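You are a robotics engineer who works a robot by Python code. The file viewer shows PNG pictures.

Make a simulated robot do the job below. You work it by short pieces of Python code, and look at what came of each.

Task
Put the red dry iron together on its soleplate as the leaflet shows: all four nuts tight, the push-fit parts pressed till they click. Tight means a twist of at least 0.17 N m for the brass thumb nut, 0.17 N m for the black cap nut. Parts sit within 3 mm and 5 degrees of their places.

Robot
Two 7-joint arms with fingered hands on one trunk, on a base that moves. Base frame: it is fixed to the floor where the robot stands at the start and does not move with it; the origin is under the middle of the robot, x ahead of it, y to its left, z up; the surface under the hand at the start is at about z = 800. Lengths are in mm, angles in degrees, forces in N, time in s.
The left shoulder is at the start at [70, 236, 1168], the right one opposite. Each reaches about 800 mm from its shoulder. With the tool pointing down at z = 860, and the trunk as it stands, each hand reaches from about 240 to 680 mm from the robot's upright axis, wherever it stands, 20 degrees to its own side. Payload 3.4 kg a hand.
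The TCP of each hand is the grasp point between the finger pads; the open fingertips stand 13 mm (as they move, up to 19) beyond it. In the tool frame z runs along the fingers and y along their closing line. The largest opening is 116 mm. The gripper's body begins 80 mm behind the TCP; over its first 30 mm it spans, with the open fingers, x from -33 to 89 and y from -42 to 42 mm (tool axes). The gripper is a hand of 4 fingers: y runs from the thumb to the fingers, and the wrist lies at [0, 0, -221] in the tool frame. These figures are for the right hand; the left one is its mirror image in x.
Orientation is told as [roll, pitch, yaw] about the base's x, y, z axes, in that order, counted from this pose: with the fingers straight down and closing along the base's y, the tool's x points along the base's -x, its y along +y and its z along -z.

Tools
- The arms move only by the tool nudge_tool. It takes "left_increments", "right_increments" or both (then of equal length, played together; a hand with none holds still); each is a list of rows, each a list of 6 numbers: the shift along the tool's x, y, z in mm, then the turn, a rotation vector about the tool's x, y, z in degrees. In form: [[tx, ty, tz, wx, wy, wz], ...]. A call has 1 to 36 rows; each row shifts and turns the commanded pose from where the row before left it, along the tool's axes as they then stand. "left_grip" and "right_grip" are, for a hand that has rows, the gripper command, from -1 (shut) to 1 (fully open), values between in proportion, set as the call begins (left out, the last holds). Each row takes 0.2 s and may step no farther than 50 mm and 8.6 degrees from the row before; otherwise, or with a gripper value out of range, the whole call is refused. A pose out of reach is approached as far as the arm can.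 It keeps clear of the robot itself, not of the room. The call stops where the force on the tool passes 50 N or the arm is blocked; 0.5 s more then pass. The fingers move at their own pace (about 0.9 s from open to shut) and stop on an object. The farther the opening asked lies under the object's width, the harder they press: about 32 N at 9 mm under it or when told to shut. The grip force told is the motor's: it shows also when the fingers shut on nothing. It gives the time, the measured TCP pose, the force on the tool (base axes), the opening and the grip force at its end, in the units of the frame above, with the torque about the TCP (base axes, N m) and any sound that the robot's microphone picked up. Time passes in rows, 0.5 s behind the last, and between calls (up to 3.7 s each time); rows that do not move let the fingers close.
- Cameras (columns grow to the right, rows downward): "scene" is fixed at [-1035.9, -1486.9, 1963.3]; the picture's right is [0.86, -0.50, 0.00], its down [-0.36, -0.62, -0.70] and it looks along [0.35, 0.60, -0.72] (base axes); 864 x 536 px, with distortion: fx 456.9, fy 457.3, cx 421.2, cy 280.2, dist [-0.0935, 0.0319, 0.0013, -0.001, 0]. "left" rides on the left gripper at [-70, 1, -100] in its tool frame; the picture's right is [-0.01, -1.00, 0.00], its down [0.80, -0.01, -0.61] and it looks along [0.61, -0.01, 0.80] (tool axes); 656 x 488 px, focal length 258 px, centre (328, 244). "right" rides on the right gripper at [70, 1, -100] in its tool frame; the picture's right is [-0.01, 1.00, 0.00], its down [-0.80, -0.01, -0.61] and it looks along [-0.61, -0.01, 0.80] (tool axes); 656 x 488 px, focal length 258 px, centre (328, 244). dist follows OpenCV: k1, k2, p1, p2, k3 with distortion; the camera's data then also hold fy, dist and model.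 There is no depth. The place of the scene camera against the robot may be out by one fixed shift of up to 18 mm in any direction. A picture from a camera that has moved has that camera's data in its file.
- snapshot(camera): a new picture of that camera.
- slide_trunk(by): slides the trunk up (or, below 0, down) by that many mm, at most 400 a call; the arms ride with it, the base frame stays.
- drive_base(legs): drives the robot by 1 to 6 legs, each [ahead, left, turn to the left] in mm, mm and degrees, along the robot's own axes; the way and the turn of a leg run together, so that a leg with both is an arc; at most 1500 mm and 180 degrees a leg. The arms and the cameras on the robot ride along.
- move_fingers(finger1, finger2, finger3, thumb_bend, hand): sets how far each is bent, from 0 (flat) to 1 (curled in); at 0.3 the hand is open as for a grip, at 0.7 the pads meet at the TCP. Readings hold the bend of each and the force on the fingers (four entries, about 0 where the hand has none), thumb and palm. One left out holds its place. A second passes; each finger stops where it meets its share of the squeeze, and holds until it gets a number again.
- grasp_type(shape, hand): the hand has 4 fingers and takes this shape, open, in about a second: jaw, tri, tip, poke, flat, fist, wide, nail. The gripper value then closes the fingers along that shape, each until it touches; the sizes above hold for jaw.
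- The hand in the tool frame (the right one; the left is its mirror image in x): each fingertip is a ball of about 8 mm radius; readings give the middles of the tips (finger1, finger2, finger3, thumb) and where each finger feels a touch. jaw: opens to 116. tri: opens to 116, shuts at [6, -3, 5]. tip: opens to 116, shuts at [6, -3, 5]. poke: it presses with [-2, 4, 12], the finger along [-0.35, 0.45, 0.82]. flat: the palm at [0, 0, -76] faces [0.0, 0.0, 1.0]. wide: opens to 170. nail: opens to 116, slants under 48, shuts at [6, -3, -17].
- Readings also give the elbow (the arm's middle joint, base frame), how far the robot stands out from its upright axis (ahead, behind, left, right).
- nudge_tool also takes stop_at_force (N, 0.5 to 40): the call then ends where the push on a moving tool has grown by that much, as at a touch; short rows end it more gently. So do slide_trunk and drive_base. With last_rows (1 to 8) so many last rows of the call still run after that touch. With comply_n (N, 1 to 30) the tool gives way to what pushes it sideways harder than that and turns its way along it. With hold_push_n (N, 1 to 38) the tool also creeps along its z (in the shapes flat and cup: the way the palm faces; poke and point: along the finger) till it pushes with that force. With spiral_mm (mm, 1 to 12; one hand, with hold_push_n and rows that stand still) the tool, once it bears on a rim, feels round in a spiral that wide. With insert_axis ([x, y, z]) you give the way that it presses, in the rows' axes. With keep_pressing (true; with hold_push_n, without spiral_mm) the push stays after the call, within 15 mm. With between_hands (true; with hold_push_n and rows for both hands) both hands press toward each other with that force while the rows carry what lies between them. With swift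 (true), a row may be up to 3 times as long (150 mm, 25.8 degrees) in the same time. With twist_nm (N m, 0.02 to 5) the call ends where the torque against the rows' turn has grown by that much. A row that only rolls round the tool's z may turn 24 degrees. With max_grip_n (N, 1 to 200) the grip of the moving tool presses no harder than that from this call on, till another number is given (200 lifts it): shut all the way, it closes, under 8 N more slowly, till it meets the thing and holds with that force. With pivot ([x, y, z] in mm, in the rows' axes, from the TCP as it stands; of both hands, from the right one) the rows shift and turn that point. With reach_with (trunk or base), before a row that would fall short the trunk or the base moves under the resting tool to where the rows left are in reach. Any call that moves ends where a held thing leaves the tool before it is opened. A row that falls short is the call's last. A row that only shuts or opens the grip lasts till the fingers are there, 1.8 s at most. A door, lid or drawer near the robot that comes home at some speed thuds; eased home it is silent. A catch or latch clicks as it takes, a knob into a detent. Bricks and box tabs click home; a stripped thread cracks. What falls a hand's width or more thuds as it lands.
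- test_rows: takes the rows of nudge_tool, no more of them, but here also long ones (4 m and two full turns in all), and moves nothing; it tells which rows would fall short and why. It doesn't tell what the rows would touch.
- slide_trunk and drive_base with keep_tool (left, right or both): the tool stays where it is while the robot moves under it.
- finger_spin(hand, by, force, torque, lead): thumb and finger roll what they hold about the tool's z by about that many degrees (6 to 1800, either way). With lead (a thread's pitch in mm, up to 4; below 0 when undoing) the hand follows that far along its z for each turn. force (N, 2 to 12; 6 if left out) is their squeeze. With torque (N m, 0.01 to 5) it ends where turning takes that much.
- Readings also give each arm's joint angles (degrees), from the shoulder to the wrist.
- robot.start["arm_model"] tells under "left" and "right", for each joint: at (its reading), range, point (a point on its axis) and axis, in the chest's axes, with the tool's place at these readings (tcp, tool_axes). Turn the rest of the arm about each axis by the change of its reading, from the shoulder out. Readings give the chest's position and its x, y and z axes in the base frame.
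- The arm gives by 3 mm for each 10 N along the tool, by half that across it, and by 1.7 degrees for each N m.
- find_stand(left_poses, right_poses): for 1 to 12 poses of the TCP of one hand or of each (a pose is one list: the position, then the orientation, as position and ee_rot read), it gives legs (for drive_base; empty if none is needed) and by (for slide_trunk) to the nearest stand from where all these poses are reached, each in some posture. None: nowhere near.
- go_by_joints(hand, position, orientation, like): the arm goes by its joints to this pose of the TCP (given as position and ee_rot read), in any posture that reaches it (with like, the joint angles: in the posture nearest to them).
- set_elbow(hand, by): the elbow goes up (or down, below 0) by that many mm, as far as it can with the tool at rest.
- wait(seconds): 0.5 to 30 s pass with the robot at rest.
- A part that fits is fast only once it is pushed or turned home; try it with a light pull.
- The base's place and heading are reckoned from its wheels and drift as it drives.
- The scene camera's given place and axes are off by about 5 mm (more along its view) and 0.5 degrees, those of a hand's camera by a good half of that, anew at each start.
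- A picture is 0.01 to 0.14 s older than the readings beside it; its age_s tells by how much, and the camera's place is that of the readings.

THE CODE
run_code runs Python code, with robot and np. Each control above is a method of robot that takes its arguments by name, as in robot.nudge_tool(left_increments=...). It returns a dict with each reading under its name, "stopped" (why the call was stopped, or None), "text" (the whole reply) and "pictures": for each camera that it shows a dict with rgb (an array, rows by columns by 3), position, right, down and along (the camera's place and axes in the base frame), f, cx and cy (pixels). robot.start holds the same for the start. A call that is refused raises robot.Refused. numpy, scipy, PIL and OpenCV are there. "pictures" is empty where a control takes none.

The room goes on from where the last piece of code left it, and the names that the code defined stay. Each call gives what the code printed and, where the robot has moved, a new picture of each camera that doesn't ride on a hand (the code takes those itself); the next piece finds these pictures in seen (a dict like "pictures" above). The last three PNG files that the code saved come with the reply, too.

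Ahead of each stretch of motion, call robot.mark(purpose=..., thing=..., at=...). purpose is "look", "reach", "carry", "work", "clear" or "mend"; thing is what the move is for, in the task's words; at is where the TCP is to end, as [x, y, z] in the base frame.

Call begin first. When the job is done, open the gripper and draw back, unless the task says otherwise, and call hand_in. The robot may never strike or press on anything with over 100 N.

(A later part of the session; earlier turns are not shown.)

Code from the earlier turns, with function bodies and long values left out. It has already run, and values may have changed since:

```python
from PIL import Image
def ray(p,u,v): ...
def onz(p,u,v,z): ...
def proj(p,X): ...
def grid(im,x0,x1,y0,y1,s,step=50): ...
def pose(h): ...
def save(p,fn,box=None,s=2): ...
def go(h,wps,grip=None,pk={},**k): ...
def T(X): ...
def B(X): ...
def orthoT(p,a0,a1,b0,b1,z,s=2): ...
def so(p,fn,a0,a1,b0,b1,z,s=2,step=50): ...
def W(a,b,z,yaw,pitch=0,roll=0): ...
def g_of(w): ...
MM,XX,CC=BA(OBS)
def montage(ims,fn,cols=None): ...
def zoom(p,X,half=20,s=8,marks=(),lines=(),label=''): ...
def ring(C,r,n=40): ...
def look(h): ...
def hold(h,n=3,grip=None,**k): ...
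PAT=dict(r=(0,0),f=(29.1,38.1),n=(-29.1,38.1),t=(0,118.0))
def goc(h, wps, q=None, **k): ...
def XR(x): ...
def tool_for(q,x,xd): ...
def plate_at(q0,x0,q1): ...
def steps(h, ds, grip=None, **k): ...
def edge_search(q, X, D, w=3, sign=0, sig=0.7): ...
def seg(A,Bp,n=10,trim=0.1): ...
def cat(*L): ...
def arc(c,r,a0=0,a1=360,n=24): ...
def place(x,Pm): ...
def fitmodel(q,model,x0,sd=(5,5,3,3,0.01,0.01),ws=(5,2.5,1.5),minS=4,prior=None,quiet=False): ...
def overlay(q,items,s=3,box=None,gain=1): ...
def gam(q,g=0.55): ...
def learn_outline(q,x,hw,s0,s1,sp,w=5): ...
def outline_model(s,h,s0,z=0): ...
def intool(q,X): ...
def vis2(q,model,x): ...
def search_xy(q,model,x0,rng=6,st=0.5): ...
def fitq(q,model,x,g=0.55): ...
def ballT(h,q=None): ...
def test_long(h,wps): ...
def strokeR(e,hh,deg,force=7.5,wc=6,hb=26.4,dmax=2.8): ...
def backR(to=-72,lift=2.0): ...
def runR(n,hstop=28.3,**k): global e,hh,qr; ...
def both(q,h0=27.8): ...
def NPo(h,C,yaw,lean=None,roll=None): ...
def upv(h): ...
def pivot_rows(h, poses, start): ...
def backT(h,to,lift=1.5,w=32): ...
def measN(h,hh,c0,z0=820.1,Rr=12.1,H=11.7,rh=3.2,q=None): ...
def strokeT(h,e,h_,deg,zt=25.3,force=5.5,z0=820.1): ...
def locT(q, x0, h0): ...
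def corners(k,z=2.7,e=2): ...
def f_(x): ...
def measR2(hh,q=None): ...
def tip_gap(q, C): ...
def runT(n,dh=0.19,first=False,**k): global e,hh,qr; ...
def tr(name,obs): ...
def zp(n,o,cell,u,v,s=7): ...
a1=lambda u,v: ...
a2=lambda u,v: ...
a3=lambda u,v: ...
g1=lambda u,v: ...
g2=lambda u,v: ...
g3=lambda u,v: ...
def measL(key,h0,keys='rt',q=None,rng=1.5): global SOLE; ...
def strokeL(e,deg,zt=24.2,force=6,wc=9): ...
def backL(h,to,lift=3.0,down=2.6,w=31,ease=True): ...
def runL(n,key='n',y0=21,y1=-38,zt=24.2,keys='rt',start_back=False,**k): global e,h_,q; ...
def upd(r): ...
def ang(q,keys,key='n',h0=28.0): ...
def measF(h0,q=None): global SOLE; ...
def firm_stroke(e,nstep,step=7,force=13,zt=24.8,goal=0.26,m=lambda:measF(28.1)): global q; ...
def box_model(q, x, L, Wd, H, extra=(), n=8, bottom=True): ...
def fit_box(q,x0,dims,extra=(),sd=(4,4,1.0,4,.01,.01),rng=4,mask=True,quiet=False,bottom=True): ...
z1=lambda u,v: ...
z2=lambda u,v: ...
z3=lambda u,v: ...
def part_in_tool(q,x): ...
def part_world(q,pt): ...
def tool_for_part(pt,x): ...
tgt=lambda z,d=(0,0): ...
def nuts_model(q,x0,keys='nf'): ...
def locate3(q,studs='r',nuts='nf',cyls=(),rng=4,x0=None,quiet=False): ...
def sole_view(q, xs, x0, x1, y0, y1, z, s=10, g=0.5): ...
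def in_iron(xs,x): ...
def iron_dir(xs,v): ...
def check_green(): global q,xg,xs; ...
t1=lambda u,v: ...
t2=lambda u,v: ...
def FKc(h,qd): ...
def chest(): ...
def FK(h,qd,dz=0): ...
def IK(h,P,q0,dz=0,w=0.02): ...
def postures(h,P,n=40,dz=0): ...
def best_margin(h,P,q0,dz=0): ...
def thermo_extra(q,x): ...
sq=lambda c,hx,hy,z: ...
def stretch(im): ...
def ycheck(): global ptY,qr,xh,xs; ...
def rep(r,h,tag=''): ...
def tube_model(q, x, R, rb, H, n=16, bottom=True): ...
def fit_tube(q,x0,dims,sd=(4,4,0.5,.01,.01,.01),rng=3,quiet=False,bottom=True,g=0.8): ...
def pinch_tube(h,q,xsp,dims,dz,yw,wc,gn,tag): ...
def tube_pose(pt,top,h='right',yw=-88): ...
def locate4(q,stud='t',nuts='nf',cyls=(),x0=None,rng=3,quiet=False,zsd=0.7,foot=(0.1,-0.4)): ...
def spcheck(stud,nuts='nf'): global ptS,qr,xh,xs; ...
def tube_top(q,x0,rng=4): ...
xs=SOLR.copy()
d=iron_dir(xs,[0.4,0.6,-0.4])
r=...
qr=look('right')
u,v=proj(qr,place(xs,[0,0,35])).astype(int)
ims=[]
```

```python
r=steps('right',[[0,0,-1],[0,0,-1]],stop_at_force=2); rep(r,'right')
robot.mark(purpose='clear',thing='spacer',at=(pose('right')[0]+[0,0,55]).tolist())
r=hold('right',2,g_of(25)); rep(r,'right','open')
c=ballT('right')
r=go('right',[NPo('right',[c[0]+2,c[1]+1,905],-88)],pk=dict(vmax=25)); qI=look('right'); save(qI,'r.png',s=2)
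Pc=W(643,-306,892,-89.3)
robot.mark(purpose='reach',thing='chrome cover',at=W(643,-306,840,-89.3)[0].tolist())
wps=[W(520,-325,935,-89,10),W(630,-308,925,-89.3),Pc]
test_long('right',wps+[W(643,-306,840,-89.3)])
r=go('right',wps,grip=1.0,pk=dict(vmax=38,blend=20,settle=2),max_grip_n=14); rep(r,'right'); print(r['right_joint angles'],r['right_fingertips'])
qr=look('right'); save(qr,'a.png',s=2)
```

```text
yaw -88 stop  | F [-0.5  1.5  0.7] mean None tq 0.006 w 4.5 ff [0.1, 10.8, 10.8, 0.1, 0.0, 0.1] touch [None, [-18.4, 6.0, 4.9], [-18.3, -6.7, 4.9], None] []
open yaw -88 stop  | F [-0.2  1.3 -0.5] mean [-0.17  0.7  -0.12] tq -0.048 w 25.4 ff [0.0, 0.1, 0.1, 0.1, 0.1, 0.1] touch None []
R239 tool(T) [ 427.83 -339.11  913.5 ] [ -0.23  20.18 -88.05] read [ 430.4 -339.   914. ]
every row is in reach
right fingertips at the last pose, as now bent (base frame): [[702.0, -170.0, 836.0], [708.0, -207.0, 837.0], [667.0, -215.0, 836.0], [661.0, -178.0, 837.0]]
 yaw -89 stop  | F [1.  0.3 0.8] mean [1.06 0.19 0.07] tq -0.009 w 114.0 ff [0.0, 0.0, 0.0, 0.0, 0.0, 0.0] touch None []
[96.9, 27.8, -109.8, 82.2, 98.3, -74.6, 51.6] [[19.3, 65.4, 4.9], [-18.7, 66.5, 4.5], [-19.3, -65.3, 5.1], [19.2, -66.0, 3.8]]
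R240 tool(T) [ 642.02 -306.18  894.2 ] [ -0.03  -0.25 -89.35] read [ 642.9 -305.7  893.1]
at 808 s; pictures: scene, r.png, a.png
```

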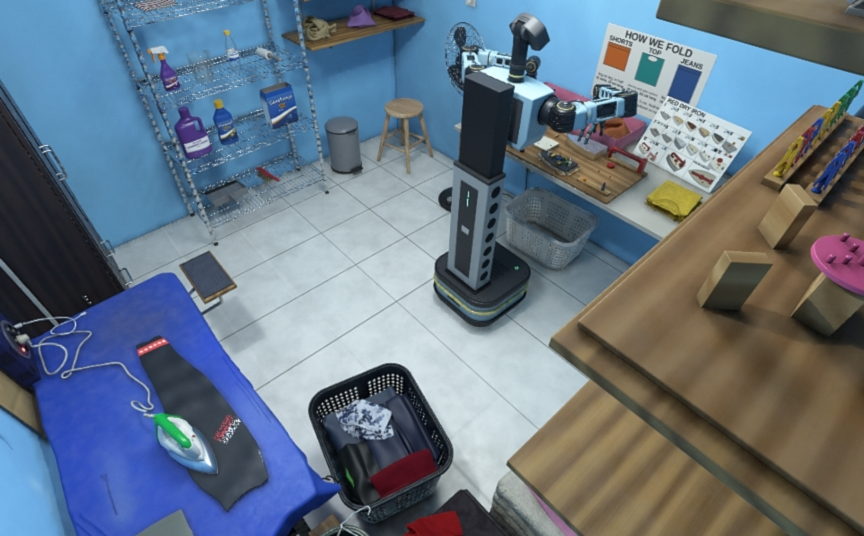

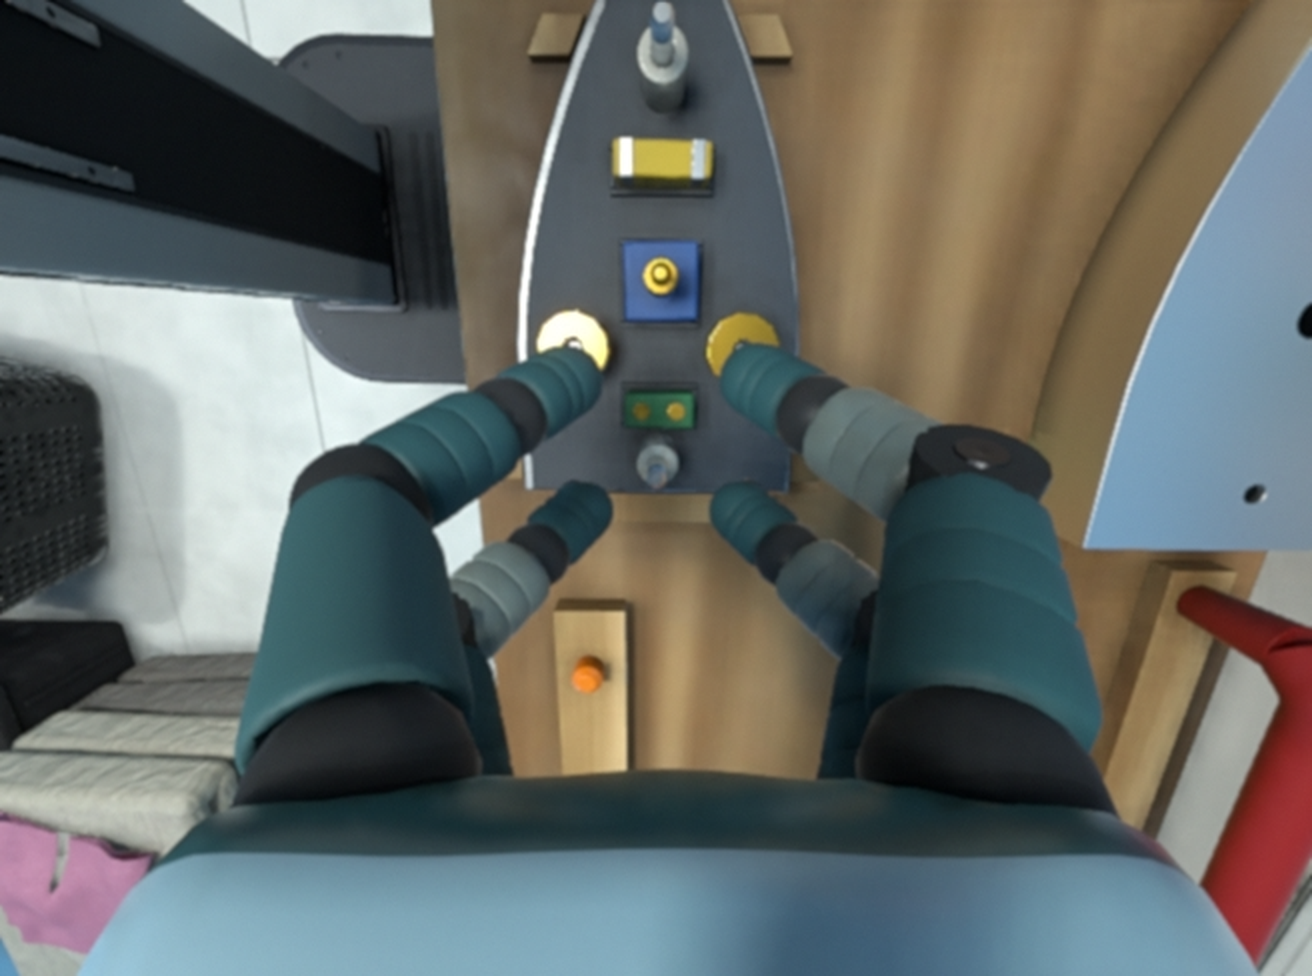

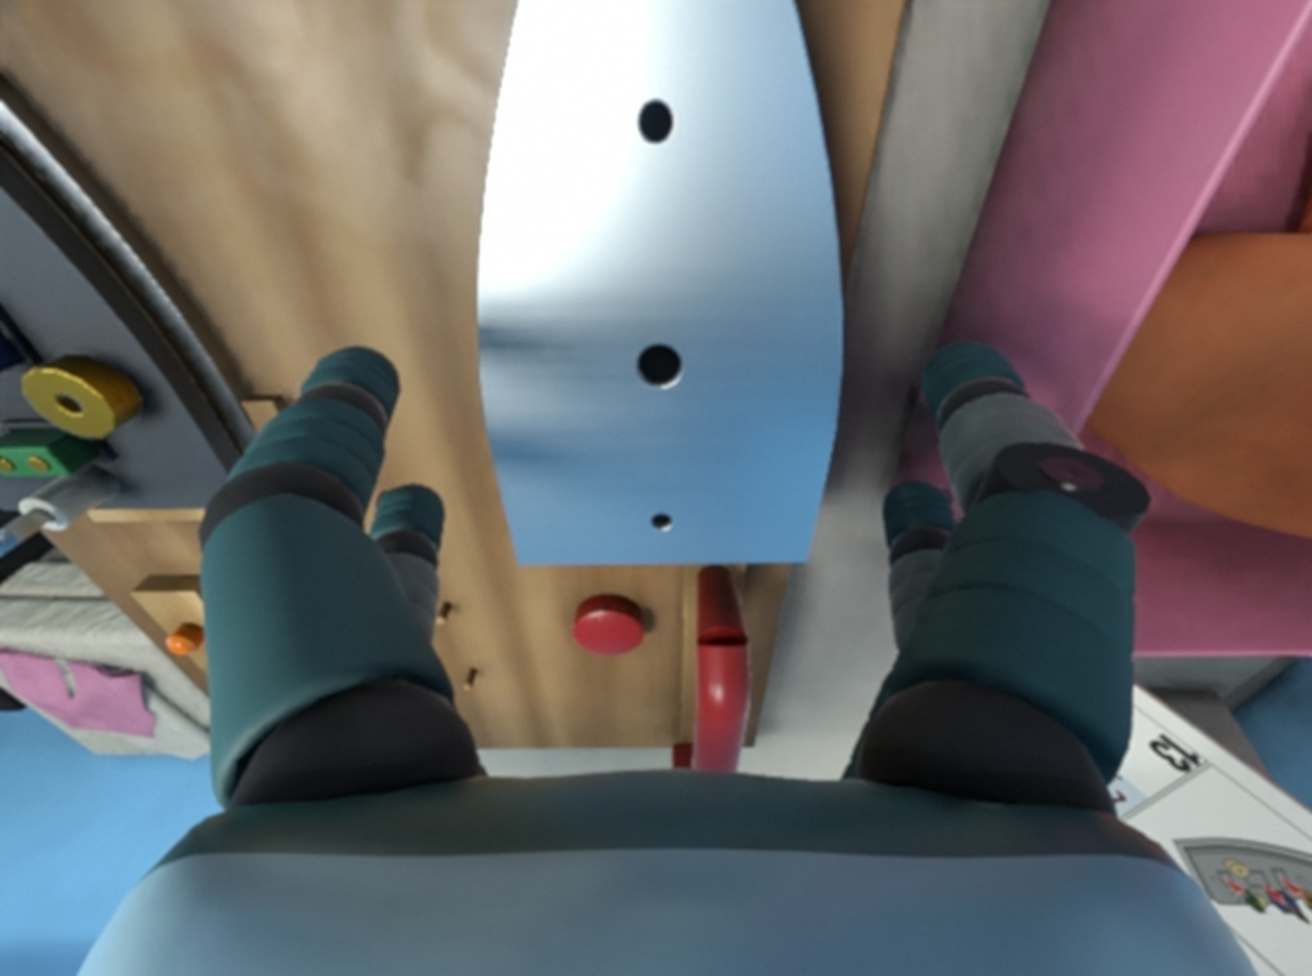

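```python
print(PAT)
so(qr,'b.png',570,720,-400,-170,851,s=5,step=10)
```

```text
{'r': (0, 0), 'f': (29.1, 38.1), 'n': (-29.1, 38.1), 't': (0, 118.0)}
at 808 s; pictures: b.png
```

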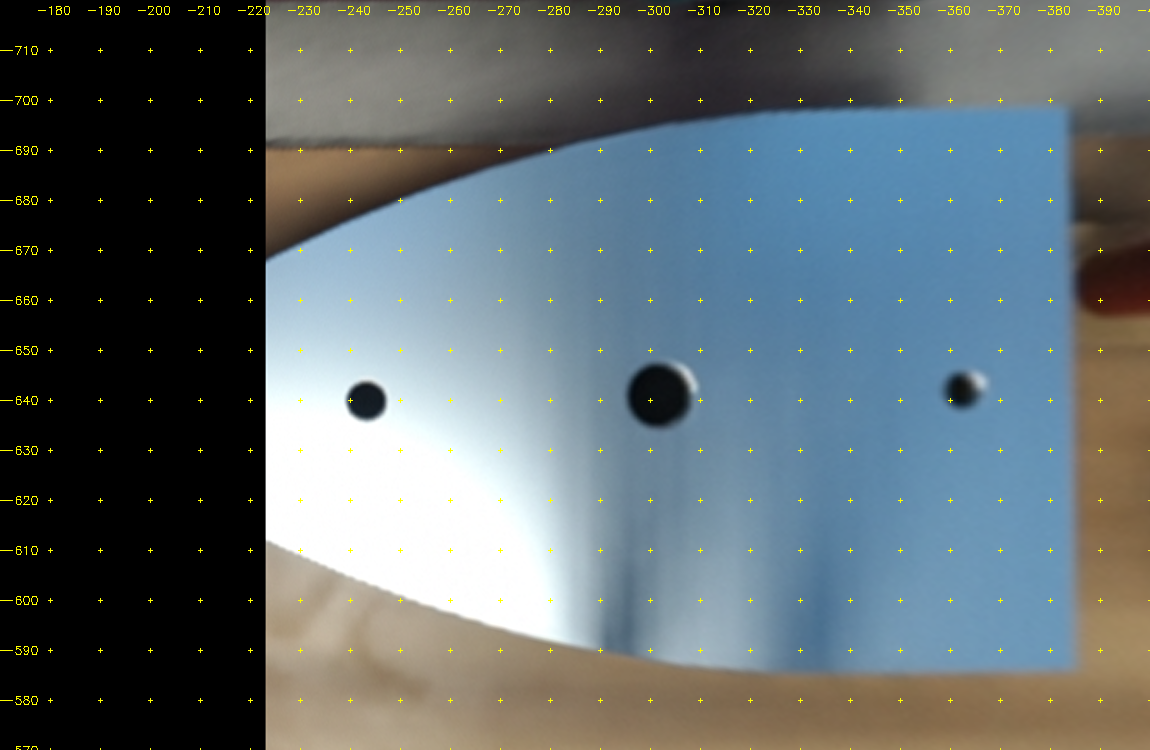

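```python
PATC={'r':(0,0),'m':(0,60.0),'t':(0,118.0)}
xc=np.array([642.2,-361.2,852.7,1.05,0,0])
def hole_model(holes,far_only=()):
    return cat(*[arc([c[0],c[1],0],r,0,360,14) for c,r in holes])
def half_holes(q,x,holes):
    # the near halves of the holes (the far halves show their inner wall)
    L=[]
    for c,r in holes:
        d=T(q['position']-place(x,[c[0],c[1],0])); az=np.degrees(np.arctan2(d[1],d[0]))-x[3]; steep=np.hypot(d[0],d[1])<0.2*d[2]
        L.append(arc([c[0],c[1],0],r,0,360,16) if steep else arc([c[0],c[1],0],r,az-95,az+95,12))
    return cat(*L)
HC=[((0,0),3.85),((0,60),6.4),((0,118),3.85)]
G=gam(qr,0.8); xc=fitmodel(G,half_holes(qr,xc,HC),xc,sd=(3,3,2,2,.01,.01),ws=(3,1.5,1.5))
s_=np.linspace(-19,135,40)
sC,hC=learn_outline(G,xc,55.7,-22,141,22,w=5) if False else (None,None)
# sample the outline directly
res=[]
for sg in (1,-1):
    h0=55.7*(1-np.clip((s_-20)/166,0,1)**2); dh=np.gradient(h0,s_); Pm=np.c_[sg*h0,s_,0*s_]; Dm=np.c_[sg*dh,np.ones_like(s_),0*s_]; Dm/=np.linalg.norm(Dm,axis=1)[:,None]
    uv,nv,m=edge_search(G,place(xc,Pm),Dm@XR(xc)[1].T,7); p_,Q_=XR(xc)
    res.append(np.array([Q_.T@(onz(qr,u,v,p_[2])-p_) for u,v in uv]))
for a,b in list(zip(*res))[::3]: print(a[:2].round(2),b[:2].round(2))
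uv,nv,m=edge_search(G,place(xc,seg([-45,-22,0],[45,-22,0],7)[0]),seg([-45,-22,0],[45,-22,0],7)[1]@XR(xc)[1].T,4); print([ (Q_.T@(onz(qr,u,v,p_[2])-p_))[:2].round(2) for u,v in uv])
```

```text
fit [ 641.97 -361.11  853.36    1.02   -0.     -0.  ] n 40/40 med 0.17 px, out 0
[ 55.61 -18.97] [-55.59 -18.97]
[55.44 -7.08] [-55.58  -7.12]
[55.55  4.74] [-55.56   4.73]
[55.75 16.52] [-55.4   16.62]
[55.63 28.37] [-55.22  28.46]
[55.3  40.16] [-54.88  40.23]
[54.   52.04] [-53.52  52.09]
[52.36 63.9 ] [-51.56  63.93]
[50.01 75.78] [-49.36  75.77]
[46.79 87.63] [-46.47  87.62]
[43.33 99.5 ] [-42.93  99.46]
[ 39.19 111.35] [-38.6  111.28]
[ 34.47 123.19] [-33.87 123.1 ]
[ 29.17 135.03] [-28.54 134.93]
[array([-35.87, -20.88]), array([-23.93, -21.05]), array([-11.97, -21.17]), array([  0.  , -21.22]), array([ 11.98, -21.39]), array([ 24.02, -22.22]), array([ 35.93, -21.33])]
at 808 s; pictures: none, as the robot has not moved
```

```python
OC=np.array([[-19,55.55],[0,55.55],[20,55.55],[28.4,55.42],[40.2,55.1],[52,53.76],[63.9,51.96],[75.8,49.68],[87.6,46.63],[99.5,43.13],[111.3,38.9],[123.1,34.17],[135,28.86]])
sC=np.linspace(-19,134,36); hC=np.interp(sC,*OC.T)
def on_toolx(q,u,v,x):
    t,R=q['tool']; c=R.T@(q['position']-t); d=R.T@ray(q,u,v); return c+d*(x-c[0])/d[0]
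save(qr,'a.png',box=(80,160,260,400),s=5)
for nm,(u,v) in dict(tip=(352,380),tipin=(398,385),j1=(343,412),j1in=(392,418),link_in=(383,460),j2=(283,505),j2in=(364,520),low_in=(420,620),base=(355,760)).items():
    print(nm,on_toolx(qr,u/2-.25,v/2-.25,19).round(1))
```

```text
tip [ 19.  -68.    4.1]
tipin [ 19.  -56.9   1.4]
j1 [ 19.  -63.  -10.4]
j1in [ 19.  -52.3 -13. ]
link_in [ 19.  -47.9 -27.5]
j2 [ 19.  -57.9 -39.5]
j2in [ 19.  -44.  -43.1]
low_in [ 19.  -29.2 -61.2]
base [ 19.  -29.4 -77.2]
at 808 s; pictures: a.png
```

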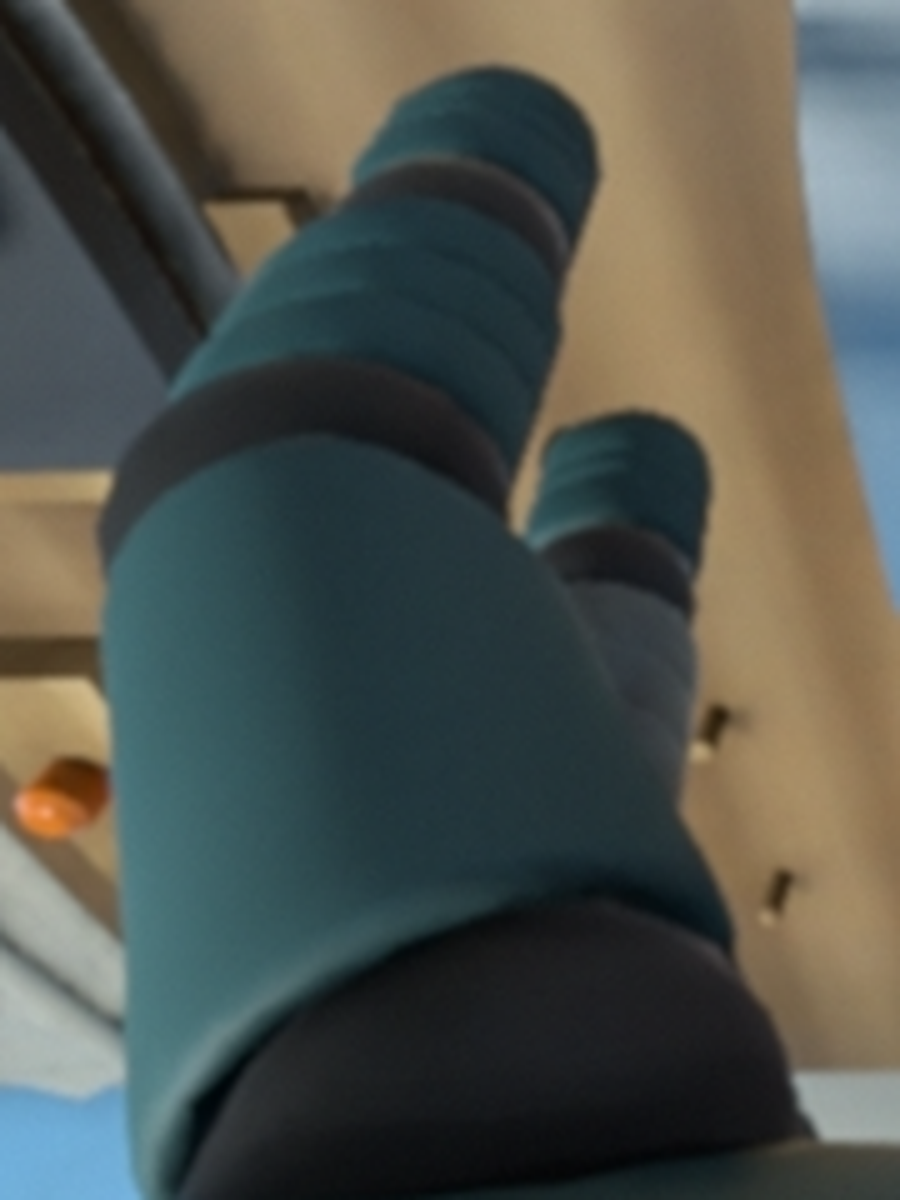

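```python
def cover_model(q,x):
    return vis2(q,cat(half_holes(q,x,HC),outline_model(sC,hC,-21.2)),x)
def fit_cover(q,x0,sd=(3,3,1.5,1.5,.01,.01),rng=3,quiet=False,holes=True):
    x0=np.array(x0,float); M=cover_model(q,x0) if holes else vis2(q,outline_model(sC,hC,-21.2),x0); uv=proj(q,place(x0,M[0])); ok=(uv[:,1]>4)&(uv[:,0]>4)&(uv[:,0]<651); M=(M[0][ok],M[1][ok]); G=gam(q,0.8)
    x=search_xy(G,M,x0,rng,0.5); x=fitmodel(G,M,x,sd=sd,ws=(3,1.5,1.5),prior=np.r_[x[:2],x0[2:]],quiet=True)
    if not quiet: print(q['name'],'cover',x.round(2),'Q %.2f'%fitq(q,M,x),'in tool',intool(q,B(x[:3])).round(2))
    return x,M
xc,M=fit_cover(qr,xc)
g=T(place(xc,[0,70,-5])); yw=xc[3]-90
robot.mark(purpose='reach',thing='chrome cover',at=W(*g,yw)[0].tolist())
r=goc('right',[W(g[0],g[1],g[2]+26,yw),W(g[0],g[1],g[2]+19,yw)],qr,pk=dict(vmax=14,blend=4,settle=2)); rep(r,'right')
qr=look('right'); xc,M=fit_cover(qr,xc); g=T(place(xc,[0,70,-5])); print('err',(g-T(qr['tool'][0])).round(2))
Image.fromarray(overlay(qr,[place(xc,M[0])],s=2)).save('a.png')
```

```text
R240 cover [ 642.05 -361.07  853.46    0.93   -0.     -0.  ] Q 0.91 in tool [-54.71  -0.57  40.98]
 yaw -89 stop  | F [ 0.2 -0.7  0.5] mean [-0.37  0.23 -0.3 ] tq -0.013 w 114.0 ff [0.0, 0.1, 0.0, 0.0, 0.0, 0.0] touch None []
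R241 tool(T) [ 640.35 -289.91  864.93] [  0.13  -0.27 -89.18] read [ 640.3 -290.6  865.2]
R241 cover [ 641.54 -359.55  851.8     1.12    0.     -0.  ] Q 0.94 in tool [-69.58   0.16  13.45]
err [ -0.18   0.35 -18.13]
at 809 s; pictures: scene, a.png
```

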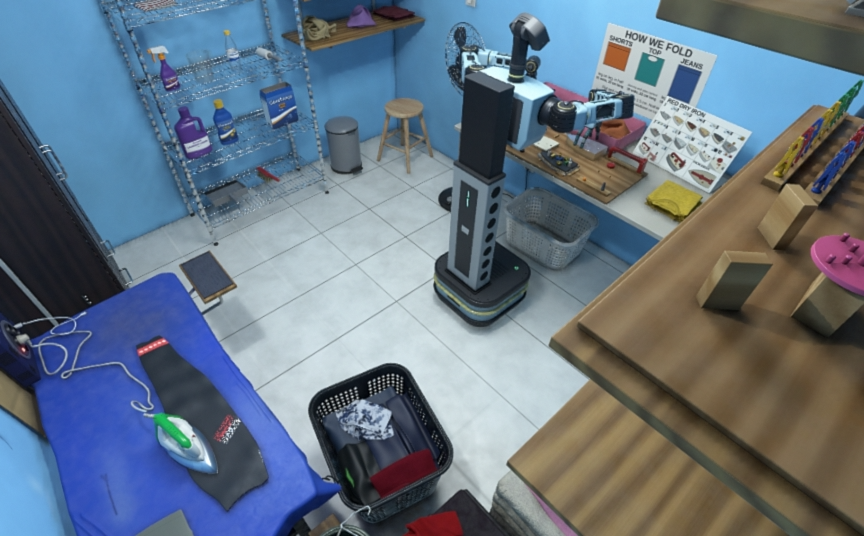

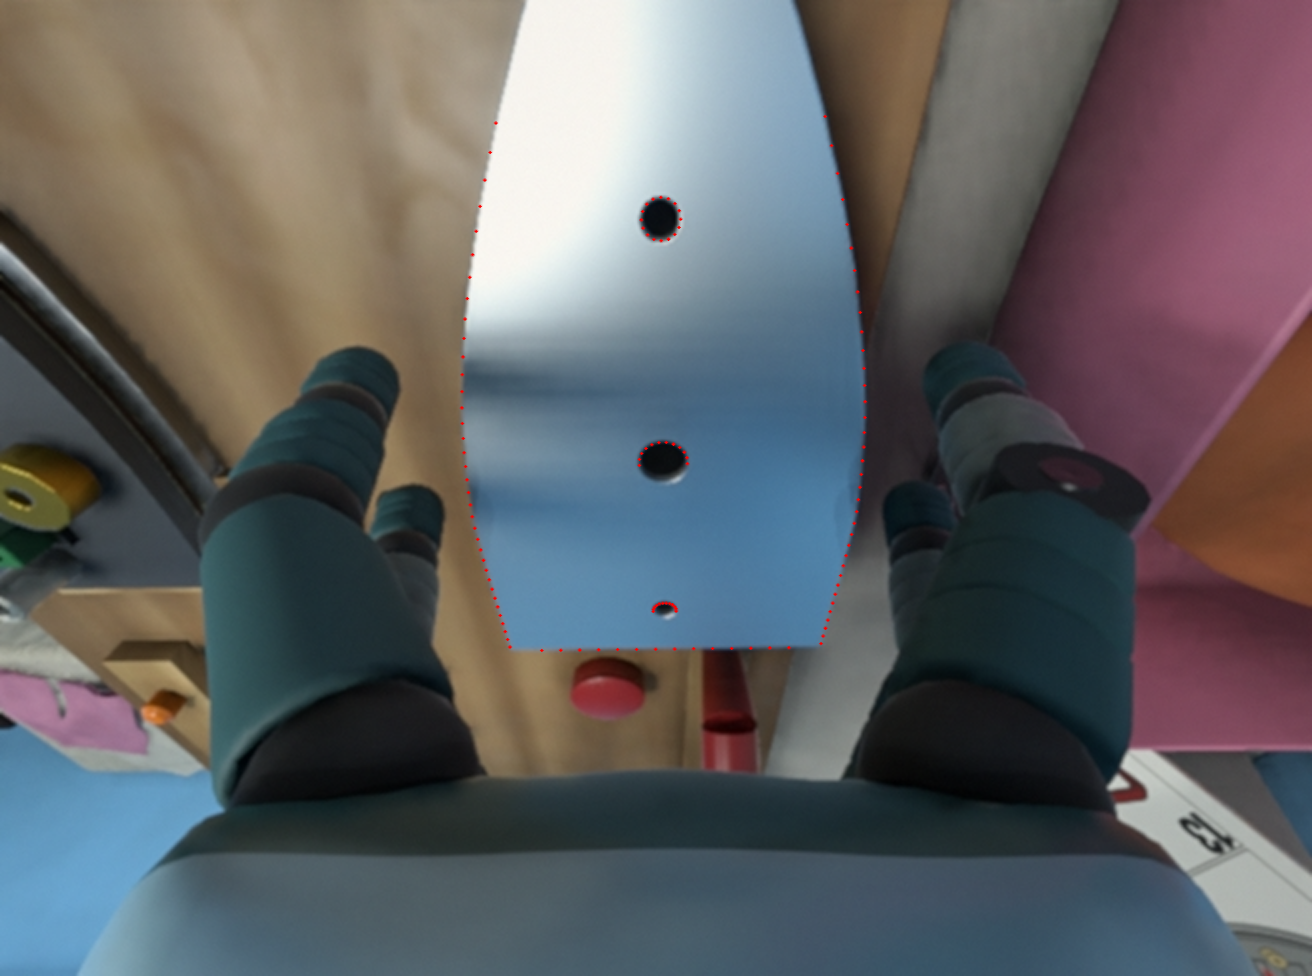

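```python
r=steps('right',[[-0.1,0.1,-4],[-0.1,0.1,-5],[0,0.1,-4],[0,0,-3],[0,0,-2]],stop_at_force=4); rep(r,'right','down')
r=hold('right',6,g_of(78),max_grip_n=16); rep(r,'right','grip'); print(r['right_fingertips'])
qr=look('right'); xc,M=fit_cover(qr,xc,sd=(3,3,1.5,1.5,1,1)); qG=qr; xG=xc.copy()
Image.fromarray(overlay(qr,[place(xc,M[0])],s=2)).save('a.png')
```

```text
down yaw -89 stop  | F [-0.1  0.7  0. ] mean None tq -0.029 w 114.0 ff [0.1, 0.0, 0.0, 0.0, 0.2, 0.1] touch None []
grip yaw -89 stop  | F [0.1 0.3 1. ] mean [ 0.22  0.25 -0.12] tq -0.001 w 94.3 ff [12.9, 17.2, 17.0, 0.1, 12.9, 0.0] touch [[17.1, 46.4, 2.1], [-18.6, 55.2, -3.1], [-19.0, -54.4, -3.5], [17.2, -47.4, 3.2]] []
[[18.3, 52.0, 5.8], [-18.8, 60.1, 3.3], [-18.5, -58.9, 4.6], [19.0, -52.7, 4.9]]
R242 tool(T) [ 640.76 -291.75  847.88] [  0.22  -0.3  -89.3 ] read [ 641.1 -290.4  848.7]
R242 cover [ 641.47 -362.38  853.22    0.78    0.04    0.14] Q 0.92 in tool [-70.66  -0.13  -4.97]
at 812 s; pictures: scene, a.png
```

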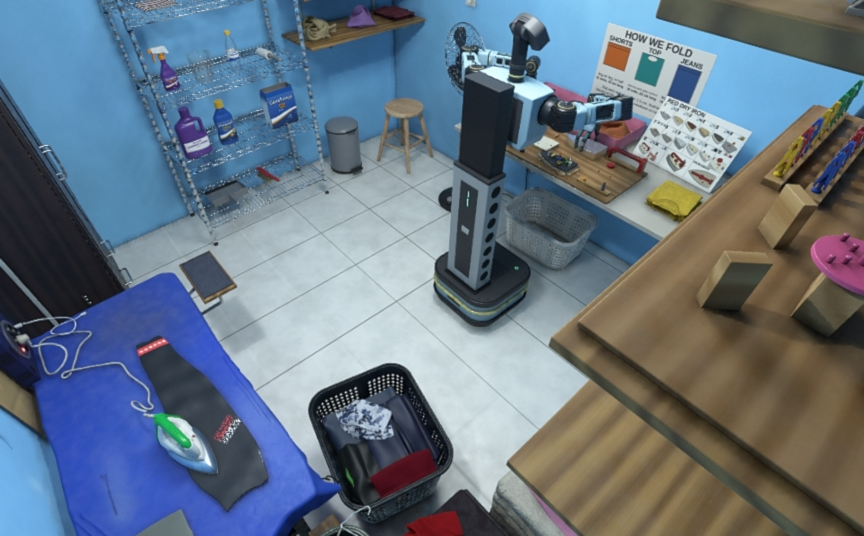

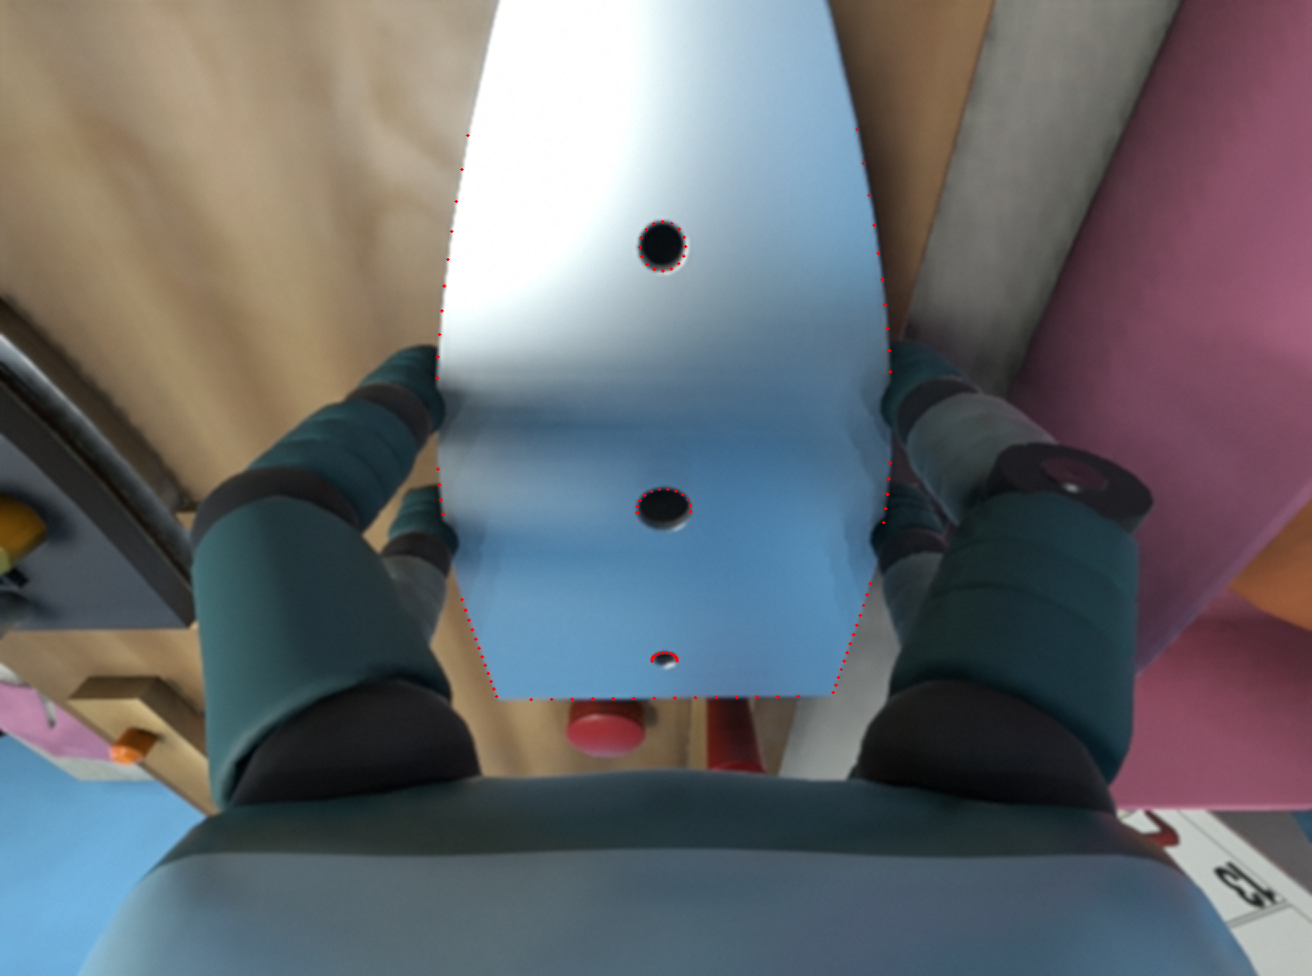

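```python
SOLR=np.array([426.6,-355.0,820.5,0.9,0,0])
tg=tool_for(qG,xG,[SOLR[0],SOLR[1],SOLR[2]+39,SOLR[3],0,0])
robot.mark(purpose='carry',thing='chrome cover',at=tg[0].tolist())
r=steps('right',[[0,0,2],[0,0,5],[0,0,8],[0,0,10],[0,0,10],[0,0,8],[0,0,0],[0,0,0],[0,0,0]]); rep(r,'right','lift')
qr=look('right'); xc,M=fit_cover(qr,plate_at(qG,xG,qr),sd=(3,3,1.5,1.5,2,2))
Image.fromarray(overlay(qr,[place(xc,M[0])],s=2)).save('a.png')
```

```text
lift yaw -89 stop  | F [-0.7 -0.5 -1. ] mean [-0.22  0.1  -1.52] tq 0.043 w 94.3 ff [12.7, 17.3, 17.0, 0.0, 13.1, 0.1] touch [[17.0, 46.8, 1.8], [-19.2, 55.1, -3.2], [-18.9, -54.2, -2.7], [16.2, -47.0, 2.3]] []
R243 tool(T) [ 640.97 -290.82  892.28] [  0.16  -0.14 -89.3 ] read [ 640.9 -290.6  892. ]
R243 cover [ 641.63 -361.47  896.99    0.73    0.41    0.3 ] Q 0.94 in tool [-70.67  -0.2   -4.54]
at 814 s; pictures: scene, a.png
```

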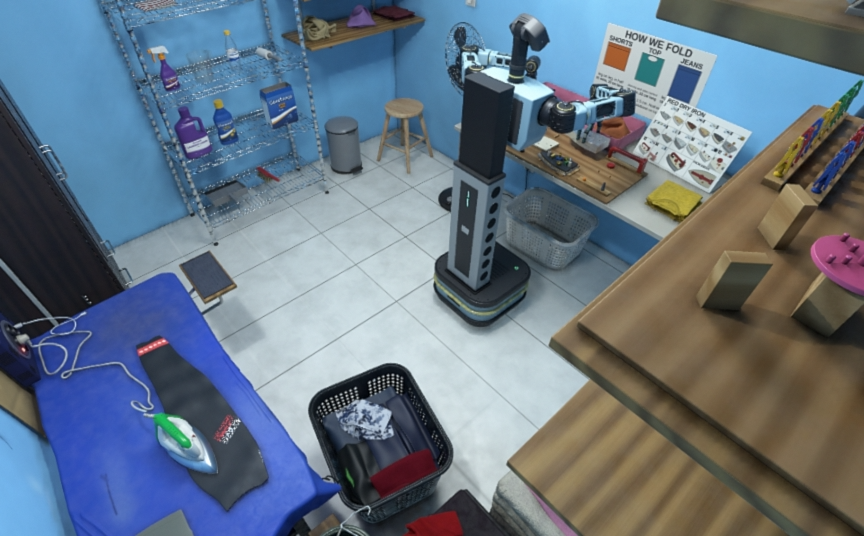

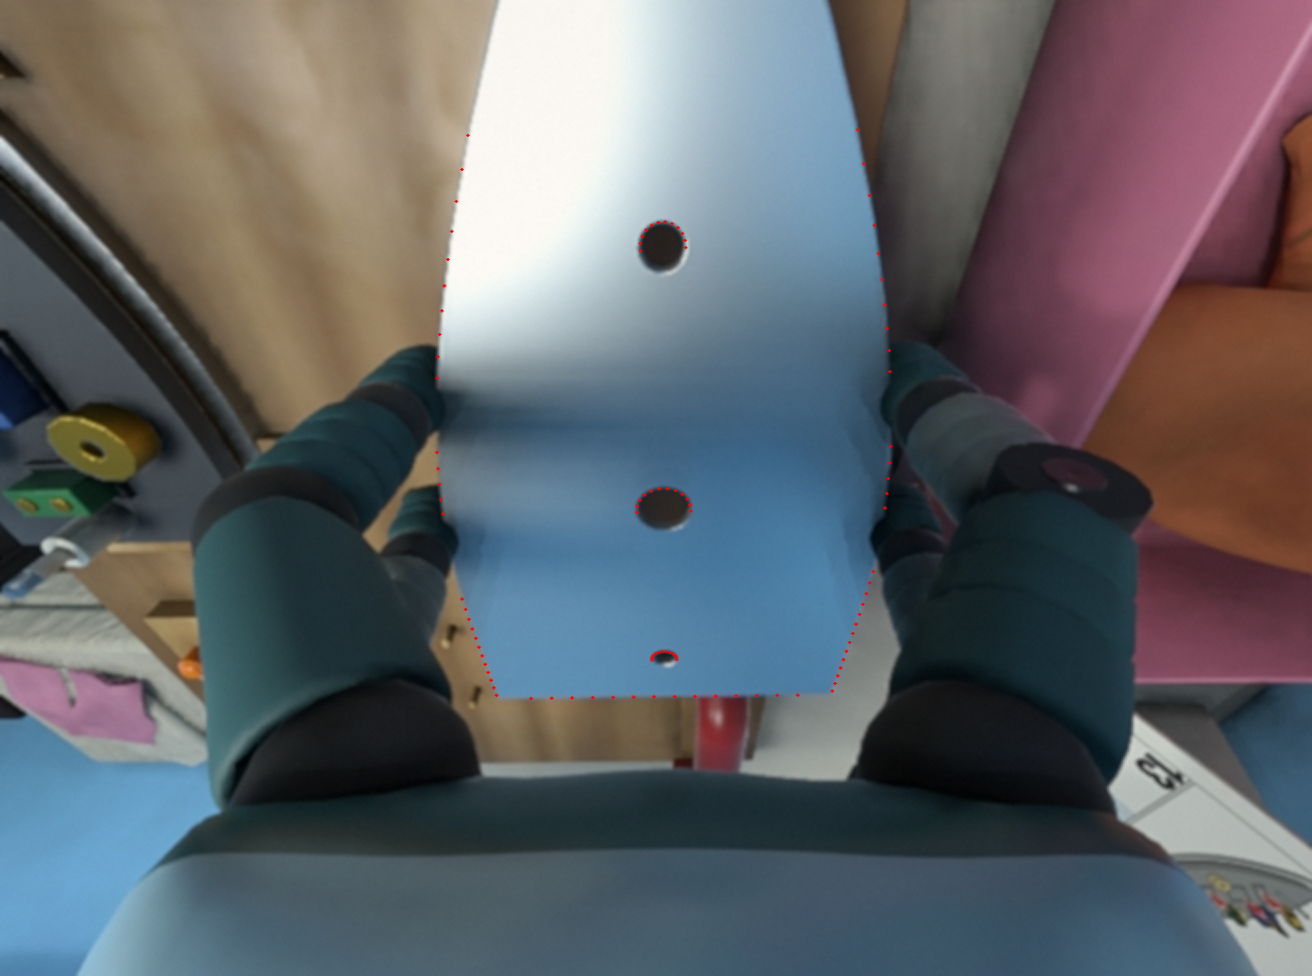

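```python
qC=qr; xC=xc.copy()
def cpose(a,b,z): return tool_for(qC,xC,[a,b,z,SOLR[3],0,0])
wps=[cpose(630,-361,932),cpose(440,-355.2,935),cpose(SOLR[0],SOLR[1],925),cpose(SOLR[0],SOLR[1],SOLR[2]+68)]
r=goc('right',wps,qr,pk=dict(vmax=26,blend=12,settle=2)); rep(r,'right','hover'); print(r['right_joint angles'])
qr=look('right'); xc,M=fit_cover(qr,plate_at(qC,xC,qr),sd=(3,3,1.5,1.5,2,2))
def holeviews(q,x,xs,fn='b.png'):
    ims=[]
    for c,tip in (([0,118,0],[0,118,56.2]),([0,60,0],[0.5,60,56.]),([0,0,0],[0,0,56.2])):
        ims.append(zoom(gam(q,0.5),place(x,c),22,12,marks=[place(xs,tip)],lines=[ring(place(x,c),3.85 if c[1]!=60 else 6.4)]))
    montage(ims,fn)
holeviews(qr,xc,SOLR); save(qr,'a.png',s=2)
```

```text
hover yaw -89 stop  | F [ 0.5 -0.9 -0.8] mean [-0.21 -0.23 -1.74] tq 0.032 w 94.3 ff [12.6, 17.7, 17.2, 0.0, 13.1, 0.0] touch [[16.9, 46.4, 2.4], [-18.8, 53.5, -2.6], [-18.7, -54.0, -2.7], [17.3, -46.8, 3.4]] []
[103.0, 39.2, -116.5, 133.5, 84.1, -70.1, 92.1]
R244 tool(T) [ 426.1  -284.14  880.98] [  0.43  -0.12 -88.98] read [ 426.5 -284.   882.6]
R244 cover [ 427.11 -355.11  885.16    1.07    0.7    -0.14] Q 0.88 in tool [-70.99  -0.22  -4.04]
at 818 s; pictures: scene, b.png, a.png
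```

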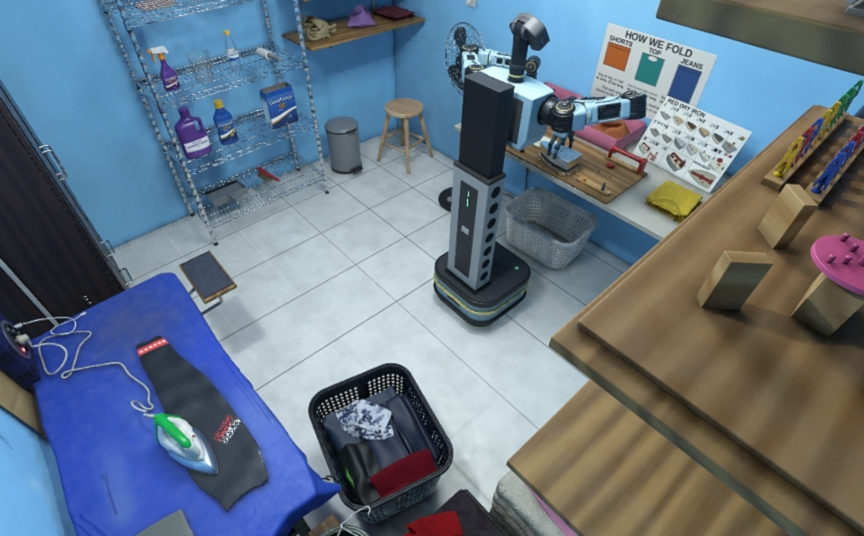

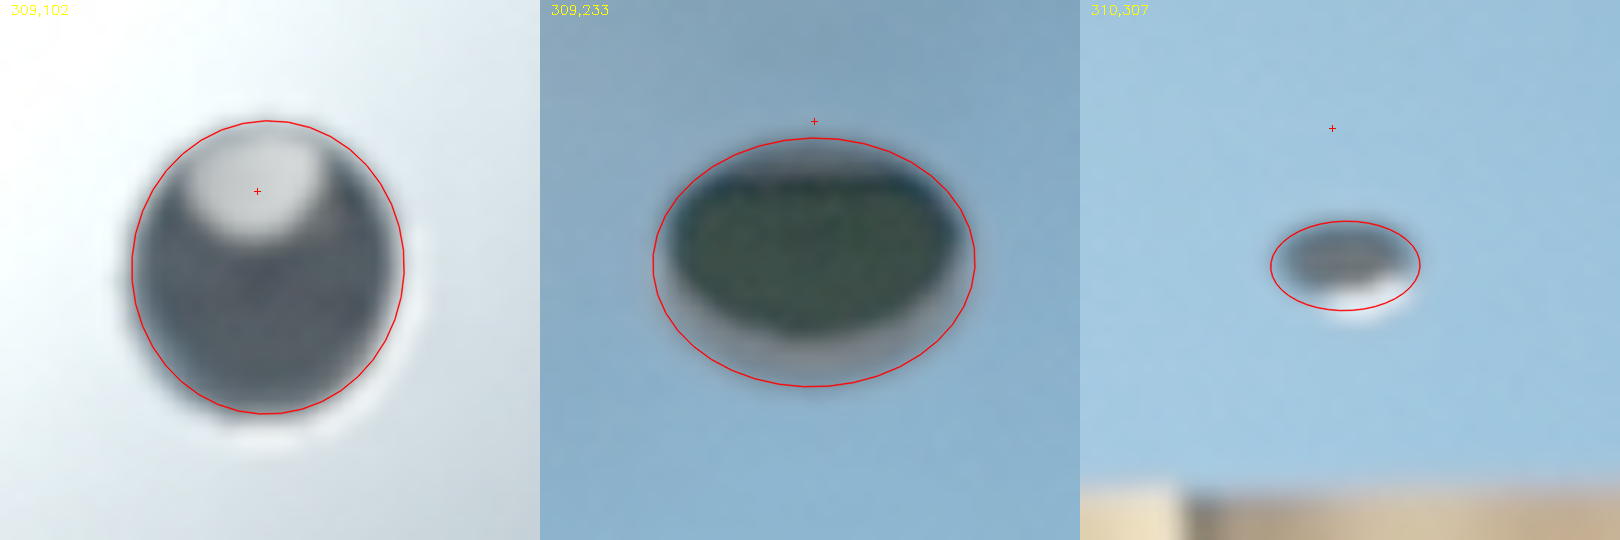

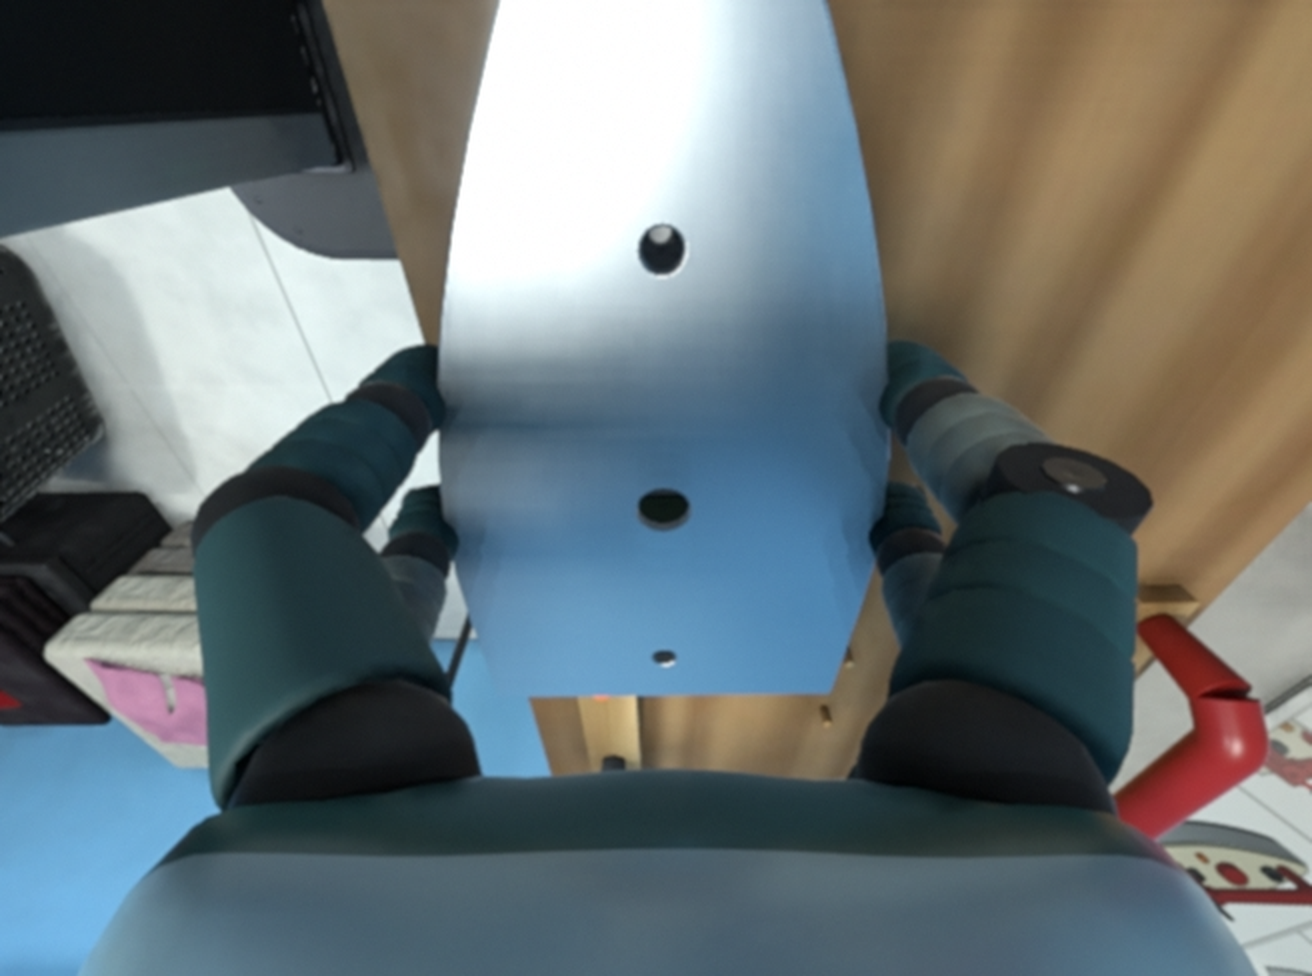

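```python
SOLR=SOLR+[-0.1,0.4,0,0,0,0]; qC=qr; xC=xc.copy()
r=steps('right',[[-0.4,0.5,-2,-0.15],[0,0,-2],[0,0,-2],[0,0,-2],[0,0,-2],[0,0,-3],[0,0,-3],[0,0,0]],stop_at_force=3); rep(r,'right','on')
qr=look('right'); xc,M=fit_cover(qr,plate_at(qC,xC,qr),sd=(3,3,1.5,1.5,2,2),holes=False); holeviews(qr,xc,SOLR)
```

```text
on yaw -89 stop  | F [0.3 0.8 1.6] mean None tq 0.013 w 91.8 ff [13.7, 18.0, 17.7, 0.1, 13.9, 0.0] touch [[18.2, 46.3, 2.3], [-19.6, 54.9, -2.1], [-18.9, -54.5, -1.1], [17.7, -45.9, 3.9]] []
R245 tool(T) [ 424.83 -283.53  868.25] [  0.43  -0.18 -88.99] read [ 426.  -284.7  867.9]
R245 cover [ 426.07 -355.03  872.79    1.05    0.34    0.11] Q 0.92 in tool [-71.52   0.01  -4.32]
at 819 s; pictures: scene, b.png
```

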